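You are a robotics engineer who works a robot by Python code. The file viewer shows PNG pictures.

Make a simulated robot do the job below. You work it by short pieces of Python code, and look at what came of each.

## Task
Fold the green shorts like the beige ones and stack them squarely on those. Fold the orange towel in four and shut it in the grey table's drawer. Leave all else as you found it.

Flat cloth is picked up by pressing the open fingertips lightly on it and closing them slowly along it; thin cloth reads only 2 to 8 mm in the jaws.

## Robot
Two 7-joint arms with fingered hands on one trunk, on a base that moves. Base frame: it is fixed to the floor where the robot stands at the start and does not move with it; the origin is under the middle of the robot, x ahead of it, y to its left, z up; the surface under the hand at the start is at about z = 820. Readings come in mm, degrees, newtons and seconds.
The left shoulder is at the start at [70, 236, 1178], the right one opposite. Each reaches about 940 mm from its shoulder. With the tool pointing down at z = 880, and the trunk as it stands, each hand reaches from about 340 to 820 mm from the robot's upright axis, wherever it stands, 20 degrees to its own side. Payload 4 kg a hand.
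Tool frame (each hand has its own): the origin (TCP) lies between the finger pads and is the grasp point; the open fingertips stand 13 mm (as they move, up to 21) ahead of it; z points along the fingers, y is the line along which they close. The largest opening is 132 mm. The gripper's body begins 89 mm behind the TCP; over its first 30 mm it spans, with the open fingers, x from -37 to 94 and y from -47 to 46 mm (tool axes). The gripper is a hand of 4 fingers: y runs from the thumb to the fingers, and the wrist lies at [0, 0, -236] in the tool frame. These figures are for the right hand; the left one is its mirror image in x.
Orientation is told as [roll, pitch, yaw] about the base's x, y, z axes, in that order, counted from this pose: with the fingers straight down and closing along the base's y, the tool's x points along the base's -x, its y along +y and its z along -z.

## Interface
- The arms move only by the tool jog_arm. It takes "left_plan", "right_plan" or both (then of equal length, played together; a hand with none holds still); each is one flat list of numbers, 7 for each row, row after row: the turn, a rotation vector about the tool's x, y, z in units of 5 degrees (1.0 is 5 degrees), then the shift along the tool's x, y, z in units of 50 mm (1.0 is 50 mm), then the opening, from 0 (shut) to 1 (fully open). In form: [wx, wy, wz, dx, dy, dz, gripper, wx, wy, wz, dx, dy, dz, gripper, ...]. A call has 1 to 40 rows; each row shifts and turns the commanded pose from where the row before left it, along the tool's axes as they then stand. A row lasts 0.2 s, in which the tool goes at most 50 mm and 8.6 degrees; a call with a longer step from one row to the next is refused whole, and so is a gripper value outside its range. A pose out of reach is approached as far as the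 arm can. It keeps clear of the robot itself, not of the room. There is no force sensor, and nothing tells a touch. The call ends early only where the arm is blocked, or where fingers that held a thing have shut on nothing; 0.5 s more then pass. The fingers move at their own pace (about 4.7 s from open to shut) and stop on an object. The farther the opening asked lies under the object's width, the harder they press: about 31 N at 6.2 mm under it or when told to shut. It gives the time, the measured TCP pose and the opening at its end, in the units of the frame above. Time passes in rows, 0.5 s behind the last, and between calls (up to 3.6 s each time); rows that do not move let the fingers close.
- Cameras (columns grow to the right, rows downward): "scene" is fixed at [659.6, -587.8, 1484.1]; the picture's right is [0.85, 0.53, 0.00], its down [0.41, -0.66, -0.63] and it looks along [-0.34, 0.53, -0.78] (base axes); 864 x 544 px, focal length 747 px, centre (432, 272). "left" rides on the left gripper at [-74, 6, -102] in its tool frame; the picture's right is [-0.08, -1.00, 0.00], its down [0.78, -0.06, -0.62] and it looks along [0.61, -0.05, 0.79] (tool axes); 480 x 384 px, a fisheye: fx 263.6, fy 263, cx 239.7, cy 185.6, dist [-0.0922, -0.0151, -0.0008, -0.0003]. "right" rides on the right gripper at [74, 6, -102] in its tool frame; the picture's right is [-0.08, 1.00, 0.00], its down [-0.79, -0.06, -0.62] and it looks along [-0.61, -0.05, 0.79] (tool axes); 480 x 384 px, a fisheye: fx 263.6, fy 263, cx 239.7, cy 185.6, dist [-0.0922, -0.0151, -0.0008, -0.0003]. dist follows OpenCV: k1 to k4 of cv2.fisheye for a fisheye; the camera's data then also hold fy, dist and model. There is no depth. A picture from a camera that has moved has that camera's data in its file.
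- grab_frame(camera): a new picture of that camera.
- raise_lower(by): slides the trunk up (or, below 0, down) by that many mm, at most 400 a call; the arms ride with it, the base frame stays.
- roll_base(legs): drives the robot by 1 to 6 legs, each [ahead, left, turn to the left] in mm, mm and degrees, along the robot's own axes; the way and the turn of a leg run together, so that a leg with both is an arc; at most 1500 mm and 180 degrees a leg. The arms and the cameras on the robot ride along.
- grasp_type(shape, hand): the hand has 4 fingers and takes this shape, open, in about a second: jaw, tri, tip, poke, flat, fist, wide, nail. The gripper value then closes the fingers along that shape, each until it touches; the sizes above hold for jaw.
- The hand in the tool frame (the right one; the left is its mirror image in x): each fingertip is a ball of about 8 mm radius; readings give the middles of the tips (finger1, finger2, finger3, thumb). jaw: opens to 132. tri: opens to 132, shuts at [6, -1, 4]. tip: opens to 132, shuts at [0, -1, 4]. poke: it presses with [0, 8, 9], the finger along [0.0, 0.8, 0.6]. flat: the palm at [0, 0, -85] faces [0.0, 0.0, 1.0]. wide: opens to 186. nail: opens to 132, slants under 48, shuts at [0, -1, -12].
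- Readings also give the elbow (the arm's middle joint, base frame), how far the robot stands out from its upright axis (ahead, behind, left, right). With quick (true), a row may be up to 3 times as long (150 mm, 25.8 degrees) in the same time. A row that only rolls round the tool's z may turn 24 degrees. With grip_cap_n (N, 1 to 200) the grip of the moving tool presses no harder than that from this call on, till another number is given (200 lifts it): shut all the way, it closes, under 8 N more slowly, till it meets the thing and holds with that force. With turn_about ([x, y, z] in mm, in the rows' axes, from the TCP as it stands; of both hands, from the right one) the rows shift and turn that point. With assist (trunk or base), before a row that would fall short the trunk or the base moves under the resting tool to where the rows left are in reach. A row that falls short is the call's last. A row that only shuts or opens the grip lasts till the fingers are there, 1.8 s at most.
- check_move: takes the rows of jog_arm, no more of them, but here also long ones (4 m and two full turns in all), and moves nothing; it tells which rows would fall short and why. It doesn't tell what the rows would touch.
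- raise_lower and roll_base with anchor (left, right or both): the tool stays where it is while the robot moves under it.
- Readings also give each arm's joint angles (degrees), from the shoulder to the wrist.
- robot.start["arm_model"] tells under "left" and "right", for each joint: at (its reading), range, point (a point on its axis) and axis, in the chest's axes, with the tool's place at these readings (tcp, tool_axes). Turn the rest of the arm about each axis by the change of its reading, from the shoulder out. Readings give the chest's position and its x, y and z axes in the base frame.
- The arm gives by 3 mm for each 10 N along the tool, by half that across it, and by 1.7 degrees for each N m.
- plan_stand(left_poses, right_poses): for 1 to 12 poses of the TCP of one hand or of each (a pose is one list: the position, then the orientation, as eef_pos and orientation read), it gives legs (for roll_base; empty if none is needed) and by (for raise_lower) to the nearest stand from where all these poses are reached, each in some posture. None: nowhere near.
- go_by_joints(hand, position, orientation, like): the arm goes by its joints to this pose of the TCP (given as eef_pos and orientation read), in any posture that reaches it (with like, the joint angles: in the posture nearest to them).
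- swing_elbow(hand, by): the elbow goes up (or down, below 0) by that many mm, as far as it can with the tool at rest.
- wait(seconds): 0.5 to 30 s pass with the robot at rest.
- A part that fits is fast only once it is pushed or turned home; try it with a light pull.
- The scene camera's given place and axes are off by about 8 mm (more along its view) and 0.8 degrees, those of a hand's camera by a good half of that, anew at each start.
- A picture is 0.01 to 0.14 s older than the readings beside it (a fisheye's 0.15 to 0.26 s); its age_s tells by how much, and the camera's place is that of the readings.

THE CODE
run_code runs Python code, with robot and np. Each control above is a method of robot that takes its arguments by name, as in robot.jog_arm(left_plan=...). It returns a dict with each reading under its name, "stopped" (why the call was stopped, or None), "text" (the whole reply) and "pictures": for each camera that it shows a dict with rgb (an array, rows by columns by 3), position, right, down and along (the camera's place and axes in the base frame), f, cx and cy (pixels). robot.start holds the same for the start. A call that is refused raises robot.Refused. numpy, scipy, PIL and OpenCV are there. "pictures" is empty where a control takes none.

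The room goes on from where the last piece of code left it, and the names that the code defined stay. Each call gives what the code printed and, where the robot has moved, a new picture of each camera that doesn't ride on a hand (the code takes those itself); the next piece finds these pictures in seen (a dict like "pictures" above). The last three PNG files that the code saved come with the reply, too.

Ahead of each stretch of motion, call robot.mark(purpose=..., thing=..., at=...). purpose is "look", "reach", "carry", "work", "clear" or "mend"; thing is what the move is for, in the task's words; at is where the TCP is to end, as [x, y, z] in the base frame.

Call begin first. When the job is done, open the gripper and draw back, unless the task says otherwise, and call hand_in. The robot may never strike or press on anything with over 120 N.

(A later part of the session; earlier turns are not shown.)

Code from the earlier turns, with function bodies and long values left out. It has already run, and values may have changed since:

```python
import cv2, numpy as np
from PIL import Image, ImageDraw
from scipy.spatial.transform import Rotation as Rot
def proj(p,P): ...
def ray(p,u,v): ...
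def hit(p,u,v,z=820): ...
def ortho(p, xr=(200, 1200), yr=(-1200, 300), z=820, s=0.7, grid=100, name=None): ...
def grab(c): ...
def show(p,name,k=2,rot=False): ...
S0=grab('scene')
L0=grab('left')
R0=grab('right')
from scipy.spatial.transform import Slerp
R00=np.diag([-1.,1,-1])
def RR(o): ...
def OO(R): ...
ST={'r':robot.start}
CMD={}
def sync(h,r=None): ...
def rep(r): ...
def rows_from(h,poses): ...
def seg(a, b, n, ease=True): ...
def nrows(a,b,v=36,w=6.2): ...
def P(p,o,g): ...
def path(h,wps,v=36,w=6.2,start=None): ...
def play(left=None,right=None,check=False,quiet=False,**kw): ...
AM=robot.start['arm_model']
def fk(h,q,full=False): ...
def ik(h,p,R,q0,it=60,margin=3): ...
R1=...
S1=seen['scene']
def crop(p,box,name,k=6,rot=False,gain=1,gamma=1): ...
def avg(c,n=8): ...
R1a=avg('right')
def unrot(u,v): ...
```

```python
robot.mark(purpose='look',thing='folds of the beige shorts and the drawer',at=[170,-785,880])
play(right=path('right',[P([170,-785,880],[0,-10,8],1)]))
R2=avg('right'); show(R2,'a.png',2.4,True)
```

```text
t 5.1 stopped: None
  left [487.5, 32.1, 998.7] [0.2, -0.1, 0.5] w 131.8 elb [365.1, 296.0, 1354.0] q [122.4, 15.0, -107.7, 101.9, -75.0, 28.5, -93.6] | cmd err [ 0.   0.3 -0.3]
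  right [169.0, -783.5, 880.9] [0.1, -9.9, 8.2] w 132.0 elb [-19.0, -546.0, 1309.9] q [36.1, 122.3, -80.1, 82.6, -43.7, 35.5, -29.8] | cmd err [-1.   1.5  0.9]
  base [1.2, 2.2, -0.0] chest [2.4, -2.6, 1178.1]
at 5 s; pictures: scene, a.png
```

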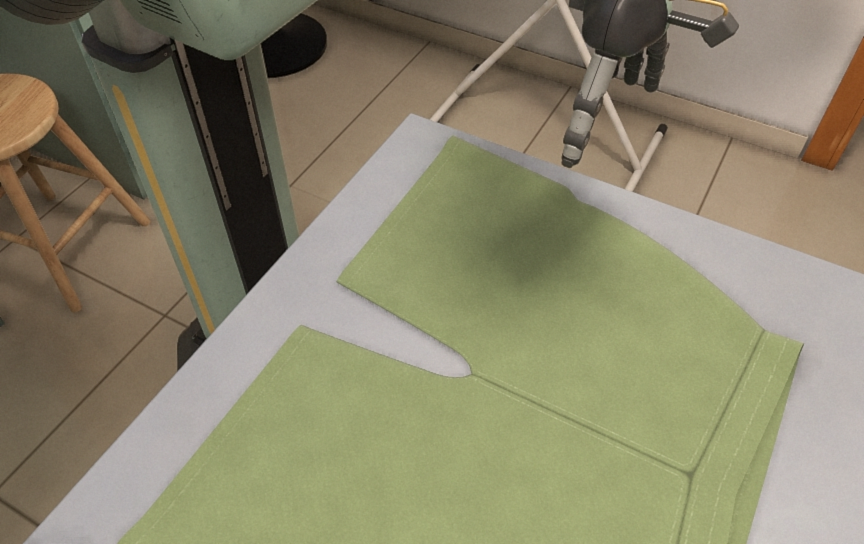

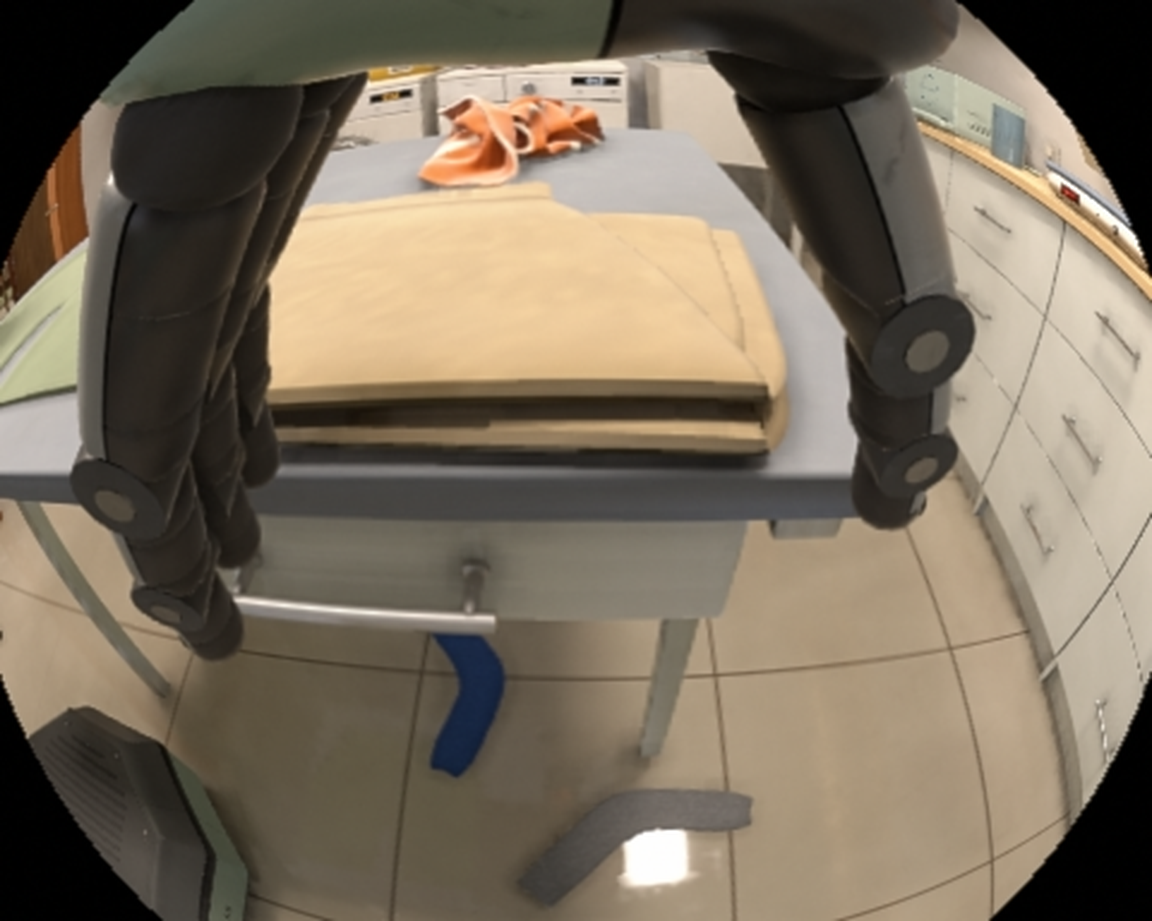

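```python
crop(R2,(130,170,290,310),'a.png',7,True,gamma=0.6)
crop(R2,(250,170,380,320),'b.png',7,True,gamma=0.6)
def un2(u,v,k=2.4): return (479.5-u/k,383.5-v/k)
for nm,uv in [('blue',(445,770)),('blue2',(470,640)),('grey1',(535,890)),('grey2',(748,808)),('grey3',(630,800)),('leg',(650,755)),('legL',(165,692))]:
    print(nm,hit(R2,*un2(*uv),0).round())
print(R2['position'])
```

```text
blue [ 417. -540.    0.]
blue2 [ 686. -543.    0.]
grey1 [ 215. -707.    0.]
grey2 [  366. -1034.     0.]
grey3 [ 387. -842.    0.]
leg [ 472. -872.    0.]
legL [436.  97.   0.]
[  78.9 -791.1  967.4]
at 5 s; pictures: a.png, b.png
```

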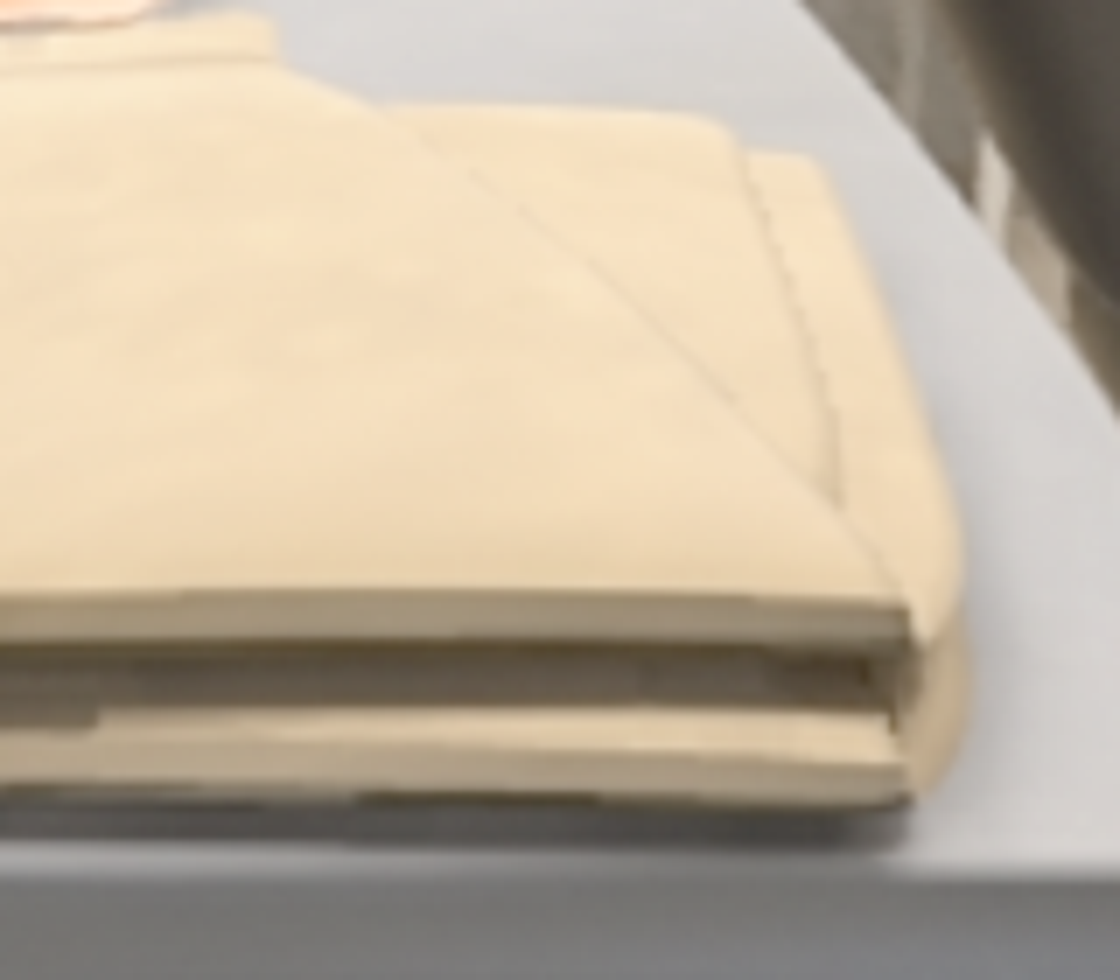

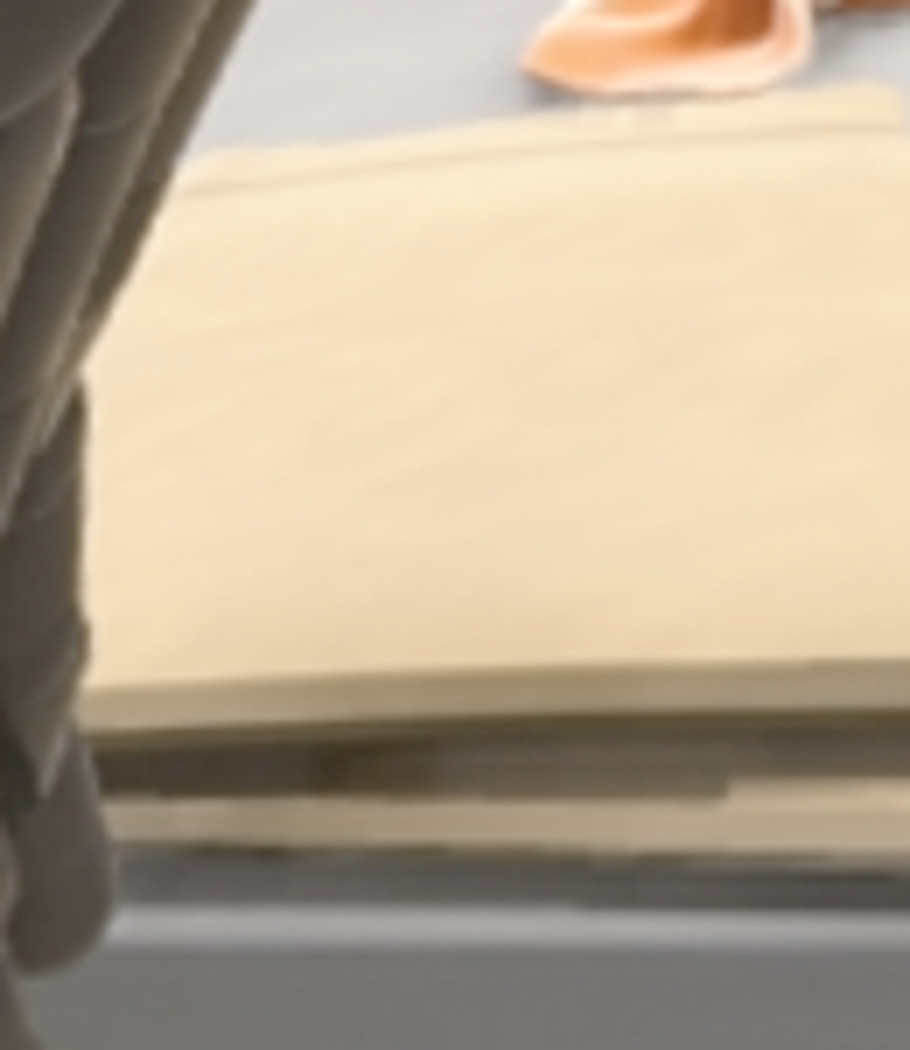

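```python
def tri(obs):
    A=np.zeros((3,3));b=np.zeros(3);L=[]
    for p,(u,v) in obs:
        d=ray(p,u,v);o=np.asarray(p['position'],float);M=np.eye(3)-np.outer(d,d);A+=M;b+=M@o;L.append((M,o))
    X=np.linalg.solve(A,b); return X.round(1),[round(float(np.linalg.norm(M@(X-o))),1) for M,o in L]
def uc(box,k,u,v,rot=True):
    return (box[2]-u/k-.5,box[3]-v/k-.5) if rot else (box[0]+u/k-.5,box[1]+v/k-.5)
A1=lambda u,v:(R1,uc((110,25,345,135),5,u,v)); B1=lambda u,v:(R1,uc((110,130,260,240),7,u,v)); A2=lambda u,v:(R2,uc((130,170,290,310),7,u,v))
print('top corner',tri([A1(1060,285),A2(910,605)]))
print('low band',tri([A1(1048,320),A2(905,770)]))
print('waistA',tri([B1(265,118),A2(272,15)]))
print('upper leg',tri([B1(718,315),A2(728,120)]))
print('lower leg',tri([B1(798,362),A2(812,155)]))
print('notch',tri([A1(1085,190),A2(965,545)]))
print('cross',tri([A1(1032,180),A2(840,510)]))
print('handle end',tri([A1(695,458),(R2,un2(494,625))]))
print('handle post',tri([A1(655,460),(R2,un2(472,618))]))
print('table far right',tri([(R1,unrot(571,127)),(R2,un2(690,131))]))
print('table near right R1',hit(R1,*unrot(762,604)))
for uv in [(400,850),(900,865)]: print('edge R2',hit(R2,*A2(*uv)[1]))
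for uv in [(20,460),(200,462),(1170,295)]: print('edge R1',hit(R1,*A1(*uv)[1]))
```

```text
top corner (array([ 251.4, -840.9,  853.9]), [1.6, 1.6])
low band (array([ 242.5, -842.1,  837. ]), [0.9, 0.9])
waistA (array([ 517.9, -741.6,  849.8]), [0.1, 0.1])
upper leg (array([ 453.7, -845.4,  846. ]), [0.1, 0.1])
lower leg (array([ 439.4, -862.5,  844.7]), [1.2, 1.2])
notch (array([ 279.5, -856.4,  846.1]), [0.3, 0.3])
cross (array([ 286.3, -840. ,  845.9]), [0.7, 0.7])
handle end (array([ 220.3, -744.3,  754.5]), [1.0, 1.0])
handle post (array([ 222.4, -732.7,  753.9]), [3.0, 3.0])
table far right (array([ 932.4, -886.3,  825.3]), [0.4, 0.4])
table near right R1 [ 242.55438888 -921.18309252  820.        ]
edge R2 [ 245.06908321 -784.14493534  820.        ]
edge R2 [ 245.4407285  -846.08019154  820.        ]
edge R1 [ 222.43551337 -535.08347267  820.        ]
edge R1 [ 226.63741354 -592.95511904  820.        ]
edge R1 [ 240.01641214 -894.32755687  820.        ]
at 5 s; pictures: none, as the robot has not moved
```

```python
def tiles(items,name,half=14,k=8,cols=5):
    n=len(items); rows=(n+cols-1)//cols; T=2*half*k
    I=Image.new('RGB',(cols*(T+4),rows*(T+4)))
    for i,(nm,p,(u,v)) in enumerate(items):
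        u0=int(round(u))-half; v0=int(round(v))-half
        t=Image.fromarray(p['rgb']).crop((u0,v0,u0+2*half,v0+2*half)).resize((T,T),Image.BICUBIC)
        D=ImageDraw.Draw(t); x=(u-u0+.5)*k; y=(v-v0+.5)*k
        D.ellipse([x-2,y-2,x+2,y+2],fill=(255,0,0)); D.text((2,2),f'{nm} {u:.1f},{v:.1f}',fill=(0,0,255))
        I.paste(t,((i%cols)*(T+4),(i//cols)*(T+4)))
    I.save(name)
Sa=avg('scene',4); La=avg('left',6)
F={'crotch':[(Sa,(471,374)),(La,(416,115.5))],
 'LHO':[(Sa,(453,137)),(La,(192,220))],
 'LHI':[(Sa,(337,283)),(R1a,unrot(25,555))],
 'RHI':[(Sa,(301,325)),(R1a,unrot(53,563))],
 'RHO':[(R0,(135,5)),(R1a,unrot(268,582))],
 'TNL':[(Sa,(411,114)),(La,(184.5,247))],
 'LW':[(Sa,(803,344)),(R1a,unrot(48,267))],
 'LN':[(Sa,(569,187)),(La,(193,106))],
 'RN':[(R0,(183,150)),(R1a,unrot(260,395))],
 'RW':[(R0,(288,292))],
 'TNR':[(R1a,unrot(762,604))],
 'TFR':[(R1a,unrot(571,127)),(R2,un2(690,131))]}
tiles([(k,p,uv) for k,v in F.items() for p,uv in v],'a.png')
```

```text
at 5 s; pictures: a.png
```

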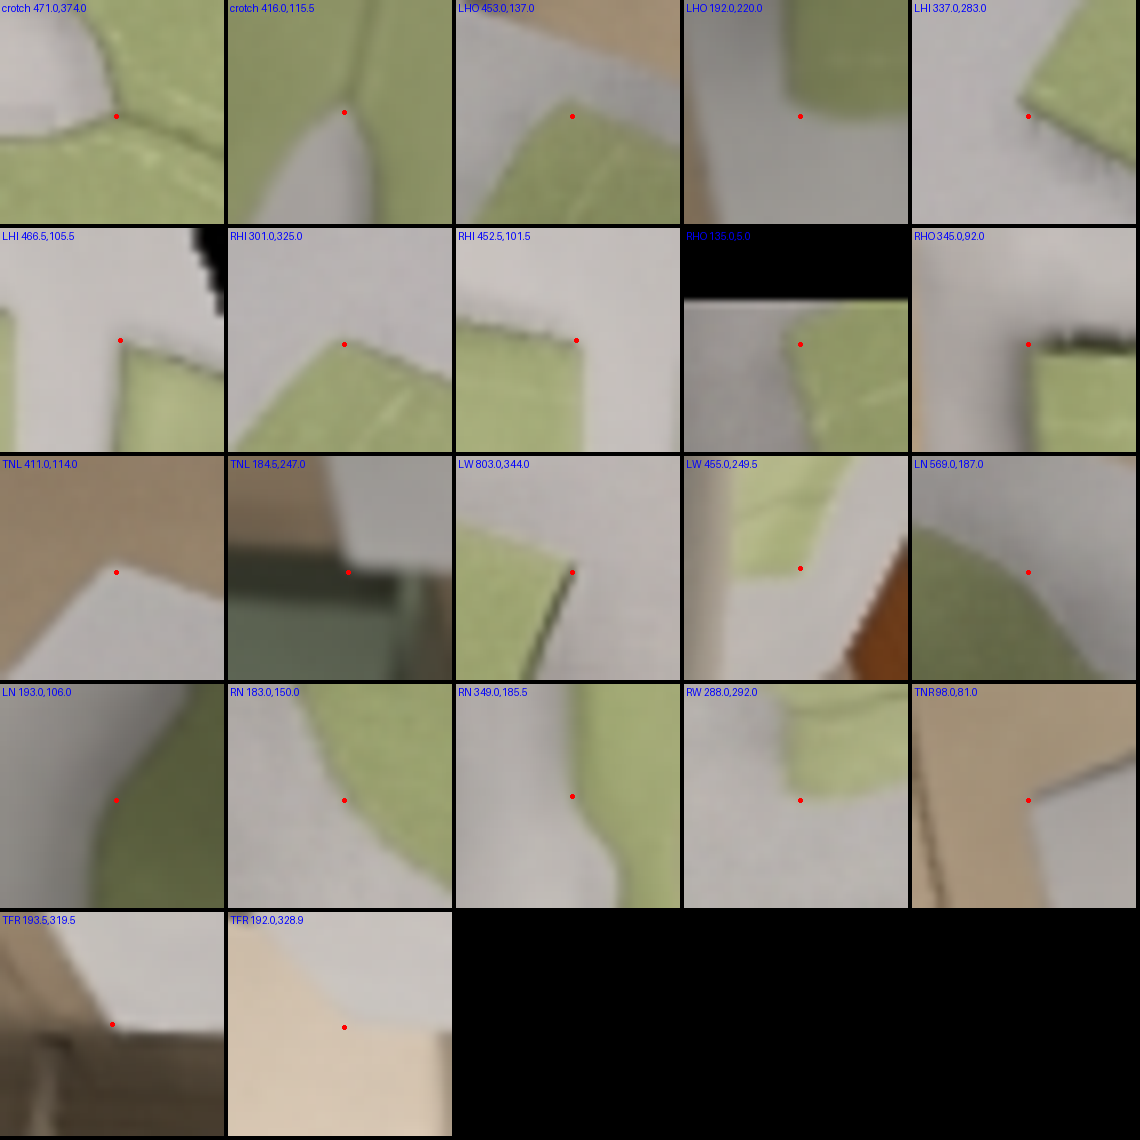

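```python
from scipy.optimize import least_squares
def tag(p,c):
    p['cam']=c; return p
for p in [S0,S1,Sa]: tag(p,'scene')
for p in [L0,La]: tag(p,'left')
for p in [R0,R1,R1a,R2]: tag(p,'right')
CAL={c:np.zeros(6) for c in ['scene','left','right']}
def cal(p,C=None):
    c=(C or CAL)[p['cam']]; q=dict(p)
    raw=p.get('raw') or {k:np.array(p[k],float) for k in ['position','right','down','along']}
    M=np.stack([raw['right'],raw['down'],raw['along']],1); U,_,Vt=np.linalg.svd(M); M=U@Vt
    q['position']=raw['position']+M@c[:3]; M2=M@Rot.from_rotvec(np.radians(c[3:])).as_matrix()
    q['right'],q['down'],q['along']=M2.T; q['raw']=raw
    return q
F={'crotch':[(Sa,(471.3,374.3)),(La,(416.5,113.8))],
 'LHO':[(Sa,(452.5,134.5)),(La,(190.3,220))],
 'LHI':[(Sa,(335.7,281)),(R1a,(466.6,105.8))],
 'RHI':[(Sa,(301,324)),(R1a,(453.3,101.8))],
 'RHO':[(R0,(132.5,3.2)),(R1a,(345.5,92.3))],
 'TNL':[(Sa,(411,112.6)),(La,(184.5,246.5))],
 'LW':[(Sa,(803.4,343.2)),(R1a,(455.5,250))],
 'LN':[(Sa,(568.5,188)),(La,(192,107))],
 'RN':[(R0,(183,150)),(R1a,(349,185.5))],
 'TFR':[(R1a,(194,320.5)),(R2,(192.5,328.3))]}
KN=[] # known 3D points seen by scene
r=robot.start
KN.append((S0,(571,157.5),np.array(r['left_eef_pos'])+RR(r['left_orientation'])@np.array([0,-75.5,4.3])))
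names=list(F)
def res(x):
    C={'scene':x[0:6],'left':x[6:12],'right':x[12:18]}; zt=x[18]; out=[]
    for i,n in enumerate(names):
        X=np.array([x[19+2*i],x[20+2*i],zt+(0 if n[0]=='T' else 4)])
        for p,uv in F[n]:
            u,v,_=proj(cal(p,C),X); s=1.2 if p['cam']=='scene' else 0.8
            out+=[(u-uv[0])/s,(v-uv[1])/s]
    for p,uv,X in KN:
        u,v,_=proj(cal(p,C),X); out+=[(u-uv[0])/4,(v-uv[1])/4]
    out+=list(x[0:6]/[5,5,8,.5,.5,.5])+list(x[6:12]/[3,3,4,.3,.3,.3])+list(x[12:18]/[3,3,4,.3,.3,.3])+[(zt-820)/5]
    return np.array(out)
x0=np.r_[np.zeros(18),820,np.concatenate([hit(F[n][0][0],*F[n][0][1])[:2] for n in names])]
so=least_squares(res,x0); x=so.x
print(x[:18].reshape(3,6).round(2),x[18]); print({n:x[19+2*i:21+2*i].round(1) for i,n in enumerate(names)}); print(res(x).round(1))
CAL={'scene':x[0:6],'left':x[6:12],'right':x[12:18]}
print('RW',hit(cal(R0),286.5,291.5,x[18]+4),'TNR',hit(cal(R1a),98,81,x[18]))
print('seam top',hit(cal(Sa),691,474,x[18]+4))
```

```text
[[ 5.180e+00 -3.270e+00 -1.351e+01  1.200e-01  1.800e-01 -5.000e-02]
 [ 7.400e-01  4.720e+00 -1.250e+00 -7.000e-02  1.000e-02  6.700e-01]
 [ 9.700e-01 -1.570e+00  8.980e+00 -2.400e-01 -4.700e-01 -7.000e-02]] 821.8559690345555
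{'crotch': array([ 486.9, -220.2]), 'LHO': array([271.4,  90.5]), 'LHI': array([ 291.4, -197.3]), 'RHI': array([ 294.6, -265.4]), 'RHO': array([ 308. , -539.2]), 'TNL': array([196.7, 105.2]), 'LW': array([768.6,   2.8]), 'LN': array([451.4,  82.4]), 'RN': array([ 474.6, -515.7]), 'TFR': array([ 940.4, -889.6])}
[ 1.3 -0.2  0.8  1.4 -1.2  0.3 -0.5 -1.  -0.1 -0.1 -0.   0.2 -0.5 -0.6
 -0.6  0.8  0.7 -0.4 -1.4  0.5  0.1 -0.1  0.1  0.   0.4  0.4  0.3 -1.6
 -0.   0.3 -0.1  0.  -0.2 -0.2  0.4  0.5  0.1 -0.2 -0.1  0.6  0.1 -0.4
  1.  -0.7 -1.7  0.2  0.4 -0.1  0.2  1.6 -0.3 -0.2  0.   2.2  0.3 -0.5
  2.2 -0.8 -1.6 -0.2  0.4]
RW [ 786.02185039 -396.53480944  825.85596903] TNR [ 246.28251151 -918.29500852  821.85596903]
seam top [ 717.44904024 -204.66786128  825.85596903]
at 5 s; pictures: none, as the robot has not moved
```

```python
import time
def Rz(a): return Rot.from_euler('z',a,degrees=True).as_matrix()
def Rx(a): return Rot.from_euler('x',a,degrees=True).as_matrix()
def Ry(a): return Rot.from_euler('y',a,degrees=True).as_matrix()
def to_chest(stance,p,R):
    x,y,hd,z=stance; M=Rz(-hd); return M@(np.asarray(p,float)-[x,y,z]),M@R
rng=np.random.default_rng(0)
def ik_all(h,p,R,n=10):
    lo,hi=np.array(AM[h]['range']).T; out=[]
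    seeds=[ST['r'][h+'_joint angles'],AM[h]['at']]+[lo+(hi-lo)*rng.random(7) for _ in range(n)]
    for s in seeds:
        q,e=ik(h,p,R,s,it=40)
        if e<2: out.append(q)
    return out
TH=3.2
def Rf(yaw,tilt,pitch=0): # tilt>0: fingers point to +y
    return Rz(TH)@Ry(pitch)@Rx(tilt)@Rz(yaw)@R00
print(Rf(90,45)[:,2])
N0=np.array([321,69,832]);F0=np.array([725,-21,832]);N1=np.array([355,-513,845]);F1=np.array([741,-377,845])
t0=time.time()
for nm,h,st,p,tl in [('F0','left',(0,0,-20,1150),F0,-20),('N0','right',(0,0,-20,1150),N0,0),('F1','left',(0,-300,-20,1150),F1,30),('N1','right',(0,-300,-20,1150),N1,45),
                     ('F0','right',(0,-150,20,1150),F0,0),('N0','left',(0,-150,20,1150),N0,-20),('F1','right',(0,-450,20,1150),F1,45),('N1','left',(0,-450,20,1150),N1,40)]:
    for yaw in [90,-90]:
        s=ik_all(h,*to_chest(st,p,Rf(yaw,tl)),n=5)
        print(nm,h,yaw,len(s),s[0].round() if s else '')
print(time.time()-t0)
```

```text
[-0.03947176  0.70600423 -0.70710678]
F0 left 90 3 [  96.   34. -107.   64.  -63.   22.  -32.]
F0 left -90 1 [ 101.  -12.  124.   58.   77.    8. -112.]
N0 right 90 1 [ 97. -20. -95. 100. -81.   5.   7.]
N0 right -90 0 
F1 left 90 0 
F1 left -90 0 
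N1 right 90 3 [ 54.  47. -54. 110. -81.  19. -56.]
N1 right -90 3 [-63. 139.  36. 116. -14.  35. 145.]
F0 right 90 0 
F0 right -90 1 [  59.   -8.   -7.   47.    6. -106.   21.]
N0 left 90 4 [  98.   46. -105.  129.  -61.    7.  -24.]
N0 left -90 1 [-58. 144.  45. 130. -36.  11. 161.]
F1 right 90 5 [ 72.  29. -55.  40. -78.  12. -69.]
F1 right -90 3 [  55.  -13.   42.   63.   15. -108.  -16.]
N1 left 90 0 
N1 left -90 0 
0.9906511306762695
at 5 s; pictures: none, as the robot has not moved
```

```python
def rod(a,t):
    c,s=np.cos(t),np.sin(t); x,y,z=a; C=1-c
    return np.array([[c+x*x*C,x*y*C-z*s,x*z*C+y*s],[y*x*C+z*s,c+y*y*C,y*z*C-x*s],[z*x*C-y*s,z*y*C+x*s,c+z*z*C]])
MM={}
for h in AM:
    m=AM[h]; ax=np.array(m['axis'],float); ax/=np.linalg.norm(ax,axis=1)[:,None]
    U,_,Vt=np.linalg.svd(np.array(m['tool_axes']).T)
    MM[h]=(ax,np.array(m['point'],float),np.array(m['at']),np.array(m['tcp']),U@Vt,*np.array(m['range']).T)
def fk2(h,q):
    ax,pt,at,tcp,R0_,lo,hi=MM[h]; R=np.eye(3);t=np.zeros(3);pts=np.empty((7,3));axs=np.empty((7,3)); d=np.radians(q-at)
    for i in range(7):
        pts[i]=R@pt[i]+t; axs[i]=R@ax[i]; Ri=rod(ax[i],d[i]); t=t+R@(pt[i]-Ri@pt[i]); R=R@Ri
    return R@tcp+t,R@R0_,pts,axs
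def rlog(R):
    v=np.array([R[2,1]-R[1,2],R[0,2]-R[2,0],R[1,0]-R[0,1]])/2; s=np.linalg.norm(v); c=(np.trace(R)-1)/2
    return v*(np.arctan2(s,c)/s) if s>1e-9 else v
def ik2(h,p,R,q,it=25,null=0.15,margin=2):
    lo,hi=MM[h][5]+margin,MM[h][6]-margin; q=np.clip(np.array(q,float),lo,hi); mid=(lo+hi)/2; hw=(hi-lo)/2
    for k in range(it):
        pp,Rr,pts,axs=fk2(h,q); e=np.r_[p-pp,300*rlog(R@Rr.T)]; en=np.linalg.norm(e)
        if en<0.7 and k>1: break
        J=np.vstack([np.cross(axs,pp-pts).T,300*axs.T]); act=np.ones(7,bool)
        z=-null*((q-mid)/hw)**5 if k<2 else np.zeros(7)
        for _ in range(4):
            Ja=J*act; za=z*act; dq=za+Ja.T@np.linalg.solve(Ja@Ja.T+200*np.eye(6),e-Ja@za)
            bad=act&(((q<=lo+1e-6)&(dq<0))|((q>=hi-1e-6)&(dq>0)))
            if not bad.any(): break
            act&=~bad
        dq=np.degrees(dq); dq*=min(1,12/max(1e-9,np.abs(dq).max())); q=np.clip(q+dq,lo,hi)
    return q,en
def track(h,q,poses):
    qs=[];es=[]
    for p,R in poses:
        q,e=ik2(h,p,R,q); qs.append(q); es.append(e)
    return np.array(qs),np.array(es)
def spheres(h,q):
    p,R,pts,_=fk2(h,q); out=[]
    for a,b,r,n in [(pts[1],pts[3],70,5),(pts[3],pts[4],62,5),(pts[4],pts[5],58,2),(pts[5],p-R[:,2]*110,50,3),(p-R[:,2]*80,p-R[:,2]*20,42,2)]:
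        for s in np.linspace(0,1,n): out.append(np.r_[a+(b-a)*s,r])
    out.append(np.r_[p+R@np.array([80 if h=='right' else -80,6,-108]),22])
    return np.array(out)
def clear(ql,qr):
    a=spheres('left',ql);b=spheres('right',qr)
    return (np.linalg.norm(a[:,None,:3]-b[None,:,:3],axis=2)-a[:,None,3]-b[None,:,3]).min()
def interp(a,b,v=60,w=12):
    n=nrows(a,b,v,w); return [(x[0],x[1]) for x in seg((a[0],a[1],0),(b[0],b[1],0),n,False)]
def cur_stance():
    r=ST['r']; return (r['chest position'][0],r['chest position'][1],r['robot x, y, heading'][2],r['chest position'][2])
def chain(h,keys,q=None,ns=None):
    # keys: list of (stance,p,R); tracked from the present posture
    q=np.array(ST['r'][h+'_joint angles']) if q is None else q
    a=fk2(h,q)[:2]; res=[]
    for st,p,R in keys:
        b=to_chest(st,p,R); ps=interp(a,b); qs,es=track(h,q,ps); q=qs[-1]; res.append((q,es.max(),es[-1])); a=b
    return res
import itertools
out=[]
t0=time.time()
for far,hds,y0s in [('left',[0,-15,-30],[0,80,160]),('right',[0,15,30],[-100,-200,-300])]:
  near='right' if far=='left' else 'left'
  for hd,y0,x0,zc in itertools.product(hds,y0s,[0,50],[1100,1178]):
    st=(x0,y0,hd,zc)
    rf=chain(far,[(st,F0,Rf(90,-15))]); rn=chain(near,[(st,N0,Rf(90,-15 if near=='left' else 0))])
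    if rf[0][2]>3 or rn[0][2]>3: continue
    c0=clear(*([rf[0][0],rn[0][0]] if far=='left' else [rn[0][0],rf[0][0]]))
    for d in [250,350,450,550]:
        s2=(x0+d*0.056,y0-d,hd,zc)
        f1=chain(far,[(s2,F1,Rf(90,35))],rf[0][0]); n1=chain(near,[(s2,N1,Rf(90,45))],rn[0][0])
        if f1[0][2]>3 or n1[0][2]>3: continue
        c1=clear(*([f1[0][0],n1[0][0]] if far=='left' else [n1[0][0],f1[0][0]]))
        out.append((far,st,d,round(c0),round(c1),round(rf[0][1]),round(rn[0][1])))
for o in out: print(o)
print(time.time()-t0)
```

```text
3.9272079467773438
at 5 s; pictures: none, as the robot has not moved
```

```python
def err1(h,st,p,R,q=None):
    r=chain(h,[(st,p,R)],q); return r[0]
for h,nm,p,tl in [('left','F0',F0,[0,-20]),('right','N0',N0,[0,20,-15]),('right','F0',F0,[0,-20]),('left','N0',N0,[0,-20]),('left','F1',F1,[0,20,40]),('right','N1',N1,[20,45]),('right','F1',F1,[20,45]),('left','N1',N1,[0,20,45])]:
  for t in tl:
    s=f'{h} {nm} tilt{t}: '
    for hd in [-25,0,25]:
        s+=f' hd{hd} '+''.join('#' if err1(h,(20,y,hd,1150),p,Rf(90,t))[2]<3 else '.' for y in range(300,-901,-100))
    print(s)
print('y:',list(range(300,-901,-100)))
```

```text
left F0 tilt0:  hd-25 ..#######.... hd0 ....####..... hd25 .............
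left F0 tilt-20:  hd-25 ########..... hd0 ..######..... hd25 .............
right N0 tilt0:  hd-25 .##.......... hd0 ...##........ hd25 ...##........
right N0 tilt20:  hd-25 ####......... hd0 ..####....... hd25 ....####.....
right N0 tilt-15:  hd-25 ............. hd0 ............. hd25 .............
right F0 tilt0:  hd-25 ............. hd0 ..#.......... hd25 ###.#........
right F0 tilt-20:  hd-25 ............. hd0 ............. hd25 ##...........
left N0 tilt0:  hd-25 ##.....#####. hd0 .###......... hd25 ..#########..
left N0 tilt-20:  hd-25 ##....#####.. hd0 ###...###.... hd25 .#########...
left F1 tilt0:  hd-25 ......######. hd0 .........#... hd25 .............
left F1 tilt20:  hd-25 .......###### hd0 ............. hd25 .............
left F1 tilt40:  hd-25 ............# hd0 ............. hd25 .............
right N1 tilt20:  hd-25 ..########... hd0 .###########. hd25 .#####....###
right N1 tilt45:  hd-25 ...########.. hd0 ..########### hd25 ..#####...###
right F1 tilt20:  hd-25 ............. hd0 .....###..... hd25 ..########...
right F1 tilt45:  hd-25 ............. hd0 ....#####.... hd25 ....#######..
left N1 tilt0:  hd-25 .....###..... hd0 .......#####. hd25 ........#####
left N1 tilt20:  hd-25 ......###.... hd0 ........##### hd25 .........####
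left N1 tilt45:  hd-25 ........###.. hd0 ..........##. hd25 ...........##
y: [300, 200, 100, 0, -100, -200, -300, -400, -500, -600, -700, -800, -900]
at 5 s; pictures: none, as the robot has not moved
```

```python
t0=time.time()
for zc in [1100,1178,1260]:
  print('zc',zc)
  for h,nm,p,t,yw in [('left','F0',F0,-15,90),('right','N0',N0,0,90),('right','N0',N0,-15,90),('left','F1',F1,15,90),('left','F1',F1,30,90),('right','N1',N1,45,90)]:
    s=f'{h:5s} {nm} tilt{t:3d} yaw{yw}: '
    for hd in [-55,-40,-25]:
        s+=f' hd{hd} '+''.join('#' if err1(h,(20,y,hd,zc),p,Rf(yw,t))[2]<3 else '.' for y in range(400,-601,-100))
    print(s)
print('y:',list(range(400,-601,-100)),time.time()-t0)
```

```text
zc 1100
left  F0 tilt-15 yaw90:  hd-55 ####.#####. hd-40 .#####....# hd-25 ..#######..
right N0 tilt  0 yaw90:  hd-55 ........... hd-40 ...#....... hd-25 #..........
right N0 tilt-15 yaw90:  hd-55 ........... hd-40 ........... hd-25 ...........
left  F1 tilt 15 yaw90:  hd-55 ........... hd-40 .......##.. hd-25 ........###
left  F1 tilt 30 yaw90:  hd-55 ........... hd-40 ........... hd-25 ...........
right N1 tilt 45 yaw90:  hd-55 ......####. hd-40 ......##### hd-25 ....#######
zc 1178
left  F0 tilt-15 yaw90:  hd-55 ##########. hd-40 .#########. hd-25 ..########.
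right N0 tilt  0 yaw90:  hd-55 ###........ hd-40 ####....... hd-25 ####.......
right N0 tilt-15 yaw90:  hd-55 ##......... hd-40 ..#........ hd-25 ...........
left  F1 tilt 15 yaw90:  hd-55 ......##... hd-40 .......#### hd-25 ........###
left  F1 tilt 30 yaw90:  hd-55 ........... hd-40 ........... hd-25 ..........#
right N1 tilt 45 yaw90:  hd-55 .....#####. hd-40 .....###### hd-25 .....######
zc 1260
left  F0 tilt-15 yaw90:  hd-55 #########.. hd-40 .#########. hd-25 ..########.
right N0 tilt  0 yaw90:  hd-55 ###........ hd-40 ####....... hd-25 ####.......
right N0 tilt-15 yaw90:  hd-55 ##......... hd-40 ##......... hd-25 ###........
left  F1 tilt 15 yaw90:  hd-55 ......##### hd-40 .......#### hd-25 ........###
left  F1 tilt 30 yaw90:  hd-55 .......###. hd-40 ........### hd-25 .........##
right N1 tilt 45 yaw90:  hd-55 .....#####. hd-40 .....###### hd-25 ....#######
y: [400, 300, 200, 100, 0, -100, -200, -300, -400, -500, -600] 20.314021587371826
at 5 s; pictures: none, as the robot has not moved
```

```python
t0=time.time()
for zc in [1260,1340]:
  print('zc',zc)
  for h,nm,p,t,yw in [('right','F0',F0,0,90),('right','F0',F0,-15,90),('left','N0',N0,-25,90),('right','F1',F1,45,90),('left','N1',N1,0,90),('left','N1',N1,25,90),('left','F0',F0,-15,90),('right','N0',N0,0,90),('left','F1',F1,20,90),('right','N1',N1,45,90)]:
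    s=f'{h:5s} {nm} tilt{t:3d} yaw{yw}: '
    for hd in ([0,20,40] if (h,nm[0]) in [('right','F'),('left','N')] else [-35,-20,0]):
        s+=f' hd{hd} '+''.join('#' if err1(h,(30,y,hd,zc),p,Rf(yw,t))[2]<3 else '.' for y in range(200,-801,-100))
    print(s)
print('y:',list(range(200,-801,-100)),time.time()-t0)
```

```text
zc 1260
right F0 tilt  0 yaw90:  hd0 ##......... hd20 ####....... hd40 ######.....
right F0 tilt-15 yaw90:  hd0 #.......... hd20 ###........ hd40 #####......
left  N0 tilt-25 yaw90:  hd0 ##########. hd20 #########.. hd40 ########...
right F1 tilt 45 yaw90:  hd0 ....###.... hd20 ...######.. hd40 ..#########
left  N1 tilt  0 yaw90:  hd0 ......##### hd20 .......#### hd40 ........###
left  N1 tilt 25 yaw90:  hd0 .......#### hd20 .........## hd40 ..........#
left  F0 tilt-15 yaw90:  hd-35 ########... hd-20 ########... hd0 ..#####....
right N0 tilt  0 yaw90:  hd-35 ##......... hd-20 ###........ hd0 ####.......
left  F1 tilt 20 yaw90:  hd-35 .....###### hd-20 .......#### hd0 ...........
right N1 tilt 45 yaw90:  hd-35 ..#######.. hd-20 ..########. hd0 ..########.
zc 1340
right F0 tilt  0 yaw90:  hd0 #.......... hd20 ####....... hd40 #####......
right F0 tilt-15 yaw90:  hd0 ........... hd20 ###........ hd40 ####.......
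left  N0 tilt-25 yaw90:  hd0 #########.. hd20 #########.. hd40 ########...
right F1 tilt 45 yaw90:  hd0 ........... hd20 ...######.. hd40 ...#######.
left  N1 tilt  0 yaw90:  hd0 ......##### hd20 .......#### hd40 ........###
left  N1 tilt 25 yaw90:  hd0 .......#### hd20 .........## hd40 ..........#
left  F0 tilt-15 yaw90:  hd-35 ########... hd-20 .#######... hd0 ...###.....
right N0 tilt  0 yaw90:  hd-35 ##......... hd-20 ###........ hd0 ####.......
left  F1 tilt 20 yaw90:  hd-35 ......##### hd-20 .......#### hd0 ...........
right N1 tilt 45 yaw90:  hd-35 ...######.. hd-20 ..#######.. hd0 ..########.
y: [200, 100, 0, -100, -200, -300, -400, -500, -600, -700, -800] 14.580883741378784
at 5 s; pictures: none, as the robot has not moved
```

```python
ortho(cal(R2),xr=(-300,900),yr=(-1300,400),z=0,s=0.6,name='a.png')
ortho(cal(R2),xr=(-300,500),yr=(-500,400),z=230,s=0.8,name='b.png')
ortho(cal(R1a),xr=(-300,500),yr=(-500,400),z=230,s=0.8,name='c.png')
```

```text
at 5 s; pictures: a.png, b.png, c.png
```

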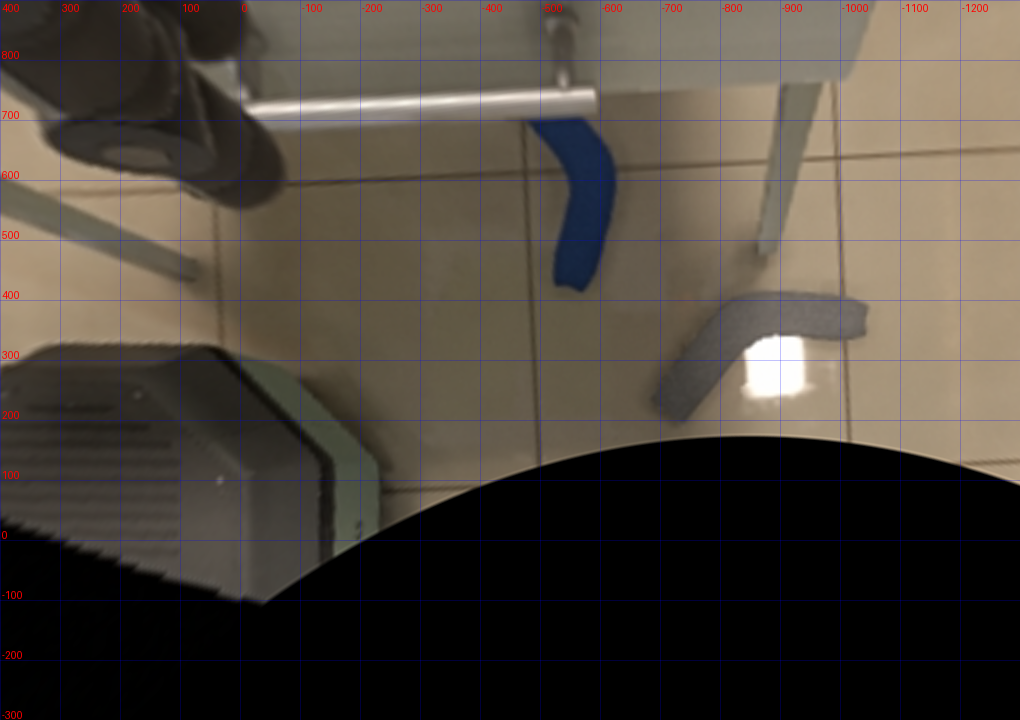

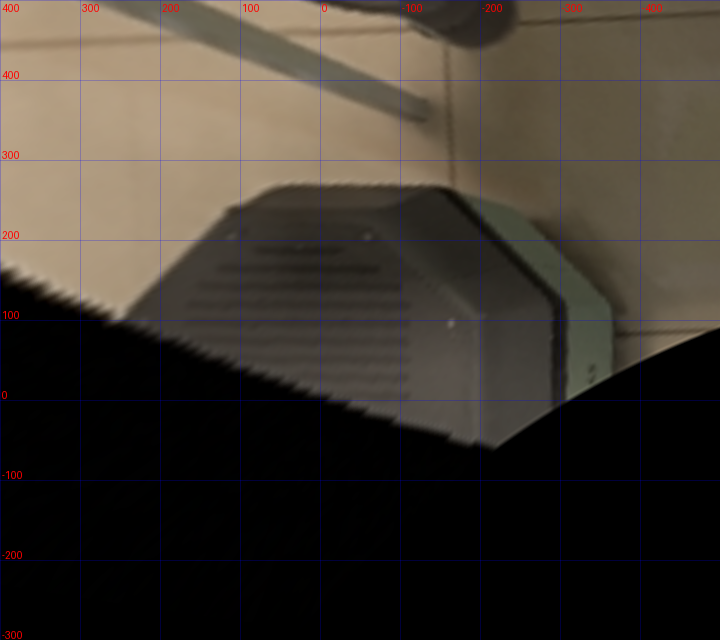

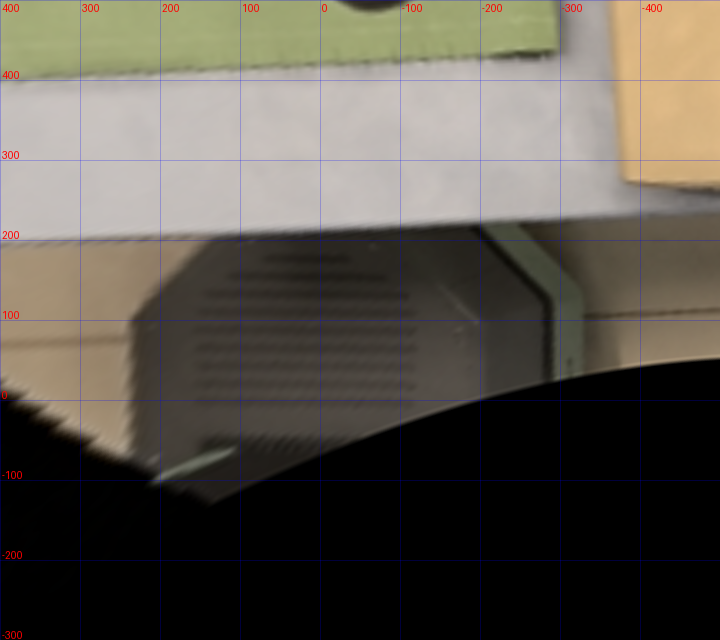

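```python
ZT=822.
O=np.array([487,-213.5,0.]); U=Rz(TH)@[1,0,0]; V=Rz(TH)@[0,1,0]
def W(u,v,z): return O+U*u+V*v+np.array([0,0,ZT+z])
def uv(p): d=np.r_[np.asarray(p)[:2],0]-O; return np.round([d@U,d@V],1)
for n,p in dict(LHO=(271.4,90.5),RHO=(308,-539.2),LW=(768.6,2.8),RW=(786,-396.5),LHI=(291.4,-197.3),RHI=(294.6,-265.4),LN=(451.4,82.4),RN=(474.6,-515.7)).items(): print(n,uv(p))
def margin(h,q): return np.minimum(q-MM[h][5],MM[h][6]-q).min()
def simfold(A,B,hN,hF,tN,tF,tN1=45,tF1=25,verbose=False):
    kN=[(A,W(-140,288,60),Rf(90,0)),(A,W(-140,288,12),Rf(90,0)),(A,W(-140,150,hN*.7),Rf(90,tN*.5)),(A,W(-140,0,hN),Rf(90,tN))]
    kF=[(A,W(235,182,60),Rf(90,0)),(A,W(235,182,12),Rf(90,0)),(A,W(235,95,hF*.7),Rf(90,tF*.5)),(A,W(235,0,hF),Rf(90,tF))]
    for s in [.33,.66,1]:
        S=tuple(np.array(A)+(np.array(B)-A)*s); kN.append((S,)+kN[3][1:]); kF.append((S,)+kF[3][1:])
    kN+=[(B,W(-140,-150,hN*.7),Rf(90,(tN+tN1)/2)),(B,W(-140,-288,25),Rf(90,tN1))]
    kF+=[(B,W(235,-95,hF*.7),Rf(90,(tF+tF1)/2)),(B,W(235,-182,25),Rf(90,tF1))]
    a=chain('right',kN);b=chain('left',kF)
    eN=[round(x[2]) for x in a]; eF=[round(x[2]) for x in b]; cl=[round(clear(y[0],x[0])) for x,y in zip(a,b)]
    if verbose:
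        for x,y in zip(a,b): print(x[0].round(),y[0].round())
    return eN,eF,cl
for A,B in [((20,100,-30,1260),(70,-350,-30,1260)),((40,100,-35,1300),(80,-300,-35,1300)),((20,50,-20,1300),(80,-350,-30,1300)),((60,150,-40,1300),(80,-300,-40,1300))]:
    for hN,hF,tN,tF in [(220,150,30,-10),(200,150,35,-20)]:
        print(A,B,hN,hF,tN,tF,*simfold(A,B,hN,hF,tN,tF),sep='  ')
```

```text
LHO [-198.3  315.6]
RHO [-196.9 -315.2]
LW [293.2 200.2]
RW [ 288.3 -199.4]
LHI [-194.4   27.1]
RHI [-195.   -41.1]
LN [-19.  297.4]
RN [ -29.2 -301. ]
(20, 100, -30, 1260)  (70, -350, -30, 1260)  220  150  30  -10  [0, 0, 0, 0, 0, 0, 0, 0, 0]  [0, 0, 0, 3, 0, 0, 0, 1, 0]  [53, 63, 181, 215, 266, 185, 61, 225, 268]
(20, 100, -30, 1260)  (70, -350, -30, 1260)  200  150  35  -20  [0, 0, 0, 0, 0, 0, 0, 0, 0]  [0, 0, 0, 0, 0, 0, 0, 0, 0]  [53, 63, 216, 287, 288, 203, 83, 238, 268]
(40, 100, -35, 1300)  (80, -300, -35, 1300)  220  150  30  -10  [0, 0, 0, 0, 0, 0, 0, 0, 0]  [0, 0, 0, 0, 0, 0, 0, 0, 0]  [75, 88, 221, 258, 281, 208, 91, 268, 270]
(40, 100, -35, 1300)  (80, -300, -35, 1300)  200  150  35  -20  [0, 0, 0, 0, 0, 0, 0, 0, 0]  [0, 0, 0, 0, 0, 0, 0, 0, 0]  [75, 88, 242, 288, 288, 227, 116, 281, 270]
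(20, 50, -20, 1300)  (80, -350, -30, 1300)  220  150  30  -10  [0, 0, 0, 0, 0, 0, 0, 0, 0]  [0, 0, 0, 15, 0, 0, 0, 1, 0]  [32, 31, 125, 204, 271, 199, 68, 247, 276]
(20, 50, -20, 1300)  (80, -350, -30, 1300)  200  150  35  -20  [0, 0, 0, 0, 0, 0, 0, 0, 0]  [0, 0, 0, 0, 0, 0, 0, 0, 0]  [32, 31, 187, 257, 288, 219, 93, 260, 276]
(60, 150, -40, 1300)  (80, -300, -40, 1300)  220  150  30  -10  [0, 0, 0, 0, 0, 0, 0, 0, 0]  [0, 0, 0, 0, 0, 0, 0, 0, 0]  [100, 117, 232, 263, 283, 202, 71, 252, 277]
(60, 150, -40, 1300)  (80, -300, -40, 1300)  200  150  35  -20  [0, 0, 0, 0, 0, 0, 0, 0, 0]  [0, 0, 0, 0, 0, 0, 0, 0, 0]  [100, 117, 252, 288, 288, 222, 97, 266, 277]
at 5 s; pictures: none, as the robot has not moved
```

```python
def resync(r):
    ST['r']=r; sync('left',r); sync('right',r)
def goto(x,y,hd,anchor=None):
    bx,by,bh=ST['r']['robot x, y, heading']
    d=Rz(-bh)@np.array([x-bx,y-by,0]); dh=hd-bh
    # a leg with a turn is an arc: undo the half turn
    a=np.radians(dh); k=1 if abs(a)<1e-3 else (a/2)/np.sin(a/2)
    d=Rz(-dh/2)@d*k
    kw={'anchor':anchor} if anchor else {}
    r=robot.roll_base(legs=[[float(d[0]),float(d[1]),float(dh)]],**kw)
    resync(r); rep(r)
    if r['stopped']: print(r['text'])
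    return r
def lift(by,anchor=None):
    kw={'anchor':anchor} if anchor else {}
    r=robot.raise_lower(by=by,**kw); resync(r); rep(r); return r
robot.mark(purpose='reach',thing='left edge of the green shorts',at=[float(v) for v in W(-140,288,12).round()])
lift(120)
r=goto(40,100,-35)
print(r['text'])
```

```text
t 7.1 stopped: None
  left [488.1, 31.6, 1118.3] [0.3, -0.1, 0.5] w 131.8 elb [365.0, 295.8, 1475.0] q [122.3, 14.9, -107.8, 101.9, -74.8, 28.3, -93.6] | cmd err [0. 0. 0.]
  right [169.7, -784.0, 999.6] [0.1, -9.9, 8.2] w 132.0 elb [-19.0, -546.0, 1431.0] q [36.1, 122.1, -80.2, 82.6, -43.5, 35.3, -29.6] | cmd err [0. 0. 0.]
  base [1.2, 2.2, -0.0] chest [3.0, -3.2, 1299.4]
t 9.3 stopped: None
  left [453.3, -162.7, 1118.8] [0.3, -0.1, -35.3] w 131.8 elb [508.0, 124.1, 1474.9] q [122.3, 14.9, -107.8, 101.8, -74.9, 28.4, -93.6] | cmd err [0. 0. 0.]
  right [-281.8, -638.1, 999.8] [0.1, -9.9, -27.6] w 132.0 elb [-296.0, -334.0, 1431.0] q [36.1, 122.1, -80.2, 82.5, -43.5, 35.4, -29.7] | cmd err [0. 0. 0.]
  base [38.3, 94.2, -35.6] chest [39.0, 93.0, 1299.1]
t: 9.3
left_eef_pos: [453.3, -162.7, 1118.8]
left_orientation: [0.3, -0.1, -35.3]
left_grip_width: 131.8
left_shape: jaw
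left_fingertips: [[-23.0, 74.0, 4.7], [-0.4, 73.9, 4.9], [23.3, 74.3, 4.6], [0.5, -76.2, 3.9]]
left_joint angles: [122.3, 14.9, -107.8, 101.8, -74.9, 28.4, -93.6]
left_elbow: [508.0, 124.1, 1474.9]
right_eef_pos: [-281.8, -638.1, 999.8]
right_orientation: [0.1, -9.9, -27.6]
right_grip_width: 132.0
right_shape: jaw
right_fingertips: [[22.8, 74.3, 5.4], [-0.2, 74.0, 4.4], [-22.7, 75.0, 5.3], [0.3, -74.5, 4.7]]
right_joint angles: [36.1, 122.1, -80.2, 82.5, -43.5, 35.4, -29.7]
right_elbow: [-296.0, -334.0, 1431.0]
trunk travel left (down, up): [-779.0, 161.0]
robot x, y, heading: [38.3, 94.2, -35.6]
stands out: [580.0, 290.0, 360.0, 880.0]
chest position: [39.0, 93.0, 1299.1]
chest axes: [[0.8112, -0.5848, -0.0021], [0.5848, 0.8112, 0.0028], [0.0001, -0.0035, 1.0]]
at 9 s; pictures: scene
```

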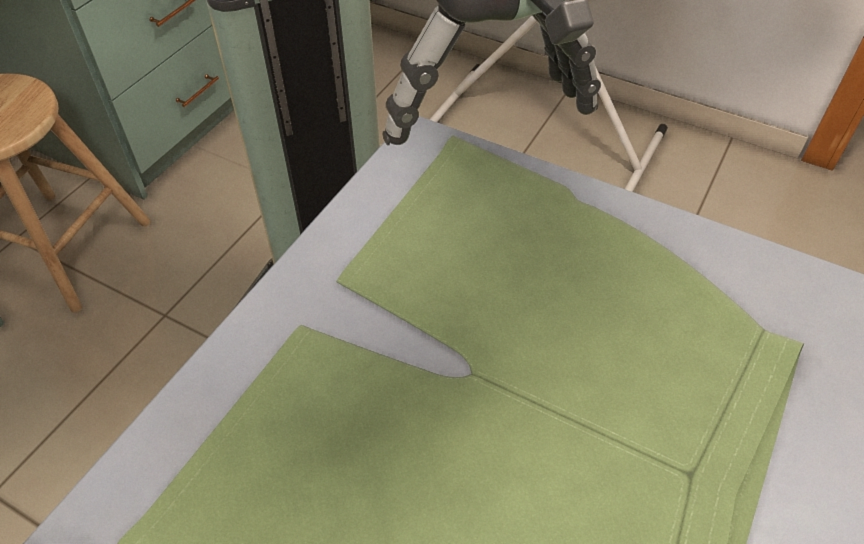

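```python
from scipy.interpolate import CubicSpline, PchipInterpolator
from scipy.spatial.transform import RotationSpline
def spline(h,wps,n=None,v=38,w=7,start=None,ease=0.5):
    ks=[start or tuple(CMD[h])]+list(wps)
    d=[max(np.linalg.norm(np.asarray(b[0])-a[0])/v,np.degrees(Rot.from_matrix(a[1].T@b[1]).magnitude())/w,1e-2) for a,b in zip(ks[:-1],ks[1:])]
    T=np.r_[0,np.cumsum(d)]
    ps=PchipInterpolator(T,np.array([k[0] for k in ks])); sl=Slerp(T,Rot.from_matrix(np.array([k[1] for k in ks])))
    def mk(n):
        t=np.arange(1,n+1)/n; t=np.clip(((1-ease)*t+ease*(0.5-0.5*np.cos(np.pi*t)))*T[-1],0,T[-1])
        return [(ps(x),sl(x).as_matrix(),ks[min(len(ks)-1,max(1,int(np.searchsorted(T,x-1e-9))))][2]) for x in t]
    def ok(o):
        q=[ks[0]]+o
        return all(np.linalg.norm(b[0]-a[0])<48.5 and np.degrees(Rot.from_matrix(a[1].T@b[1]).magnitude())<8.4 for a,b in zip(q[:-1],q[1:]))
    n=max(n or 0,int(np.ceil(T[-1])),1)
    while not ok(mk(n)): n+=1
    return mk(n)
def both(lw,rw,**k):
    n=max(len(spline('left',lw,**k)),len(spline('right',rw,**k)))
    return dict(left=spline('left',lw,n=n,**k),right=spline('right',rw,n=n,**k))
def tips(h,r=None):
    r=r or ST['r']; return np.array(r[h+'_eef_pos'])+np.array(r[h+'_fingertips'])@RR(r[h+'_orientation']).T
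def overlay(p,pts,name,k=1.5,rot=False):
    I=Image.fromarray(p['rgb']); I=I.resize((int(I.width*k),int(I.height*k)),Image.BICUBIC); D=ImageDraw.Draw(I)
    for X in pts:
        u,v,_=proj(p,X); u=(u+.5)*k;v=(v+.5)*k; D.ellipse([u-2.5,v-2.5,u+2.5,v+2.5],fill=(255,0,0))
    if rot: I=I.rotate(180)
    I.save(name)
def G(c,n=1): return cal(tag(avg(c,n) if n>1 else grab(c),c))
S2=G('scene'); overlay(S2,tips('left'),'a.png')
g0=66/132
uN,vN,uF,vF=-145,290,238,183
lw=[P(W(uF-60,vF-30,140),Rf(55,0),g0),P(W(uF,vF,50),Rf(90,0),g0)]
rw=[P([60,-450,1000],[0,-10,10],1),P([270,-180,960],[0,0,55],g0),P(W(uN,vN,50),Rf(90,0),g0)]
pl=both(lw,rw); print(len(pl['left'])); play(**pl,check=True)
```

```text
28
every row is in reach
left fingertips at the last pose, as now bent (base frame): [[639.0, 3.0, 868.0], [640.0, -20.0, 868.0], [642.0, -43.0, 868.0], [790.0, -11.0, 869.0]]
right fingertips at the last pose, as now bent (base frame): [[253.0, 41.0, 868.0], [252.0, 64.0, 868.0], [251.0, 87.0, 868.0], [401.0, 72.0, 869.0]]
at 9 s; pictures: scene, a.png
```

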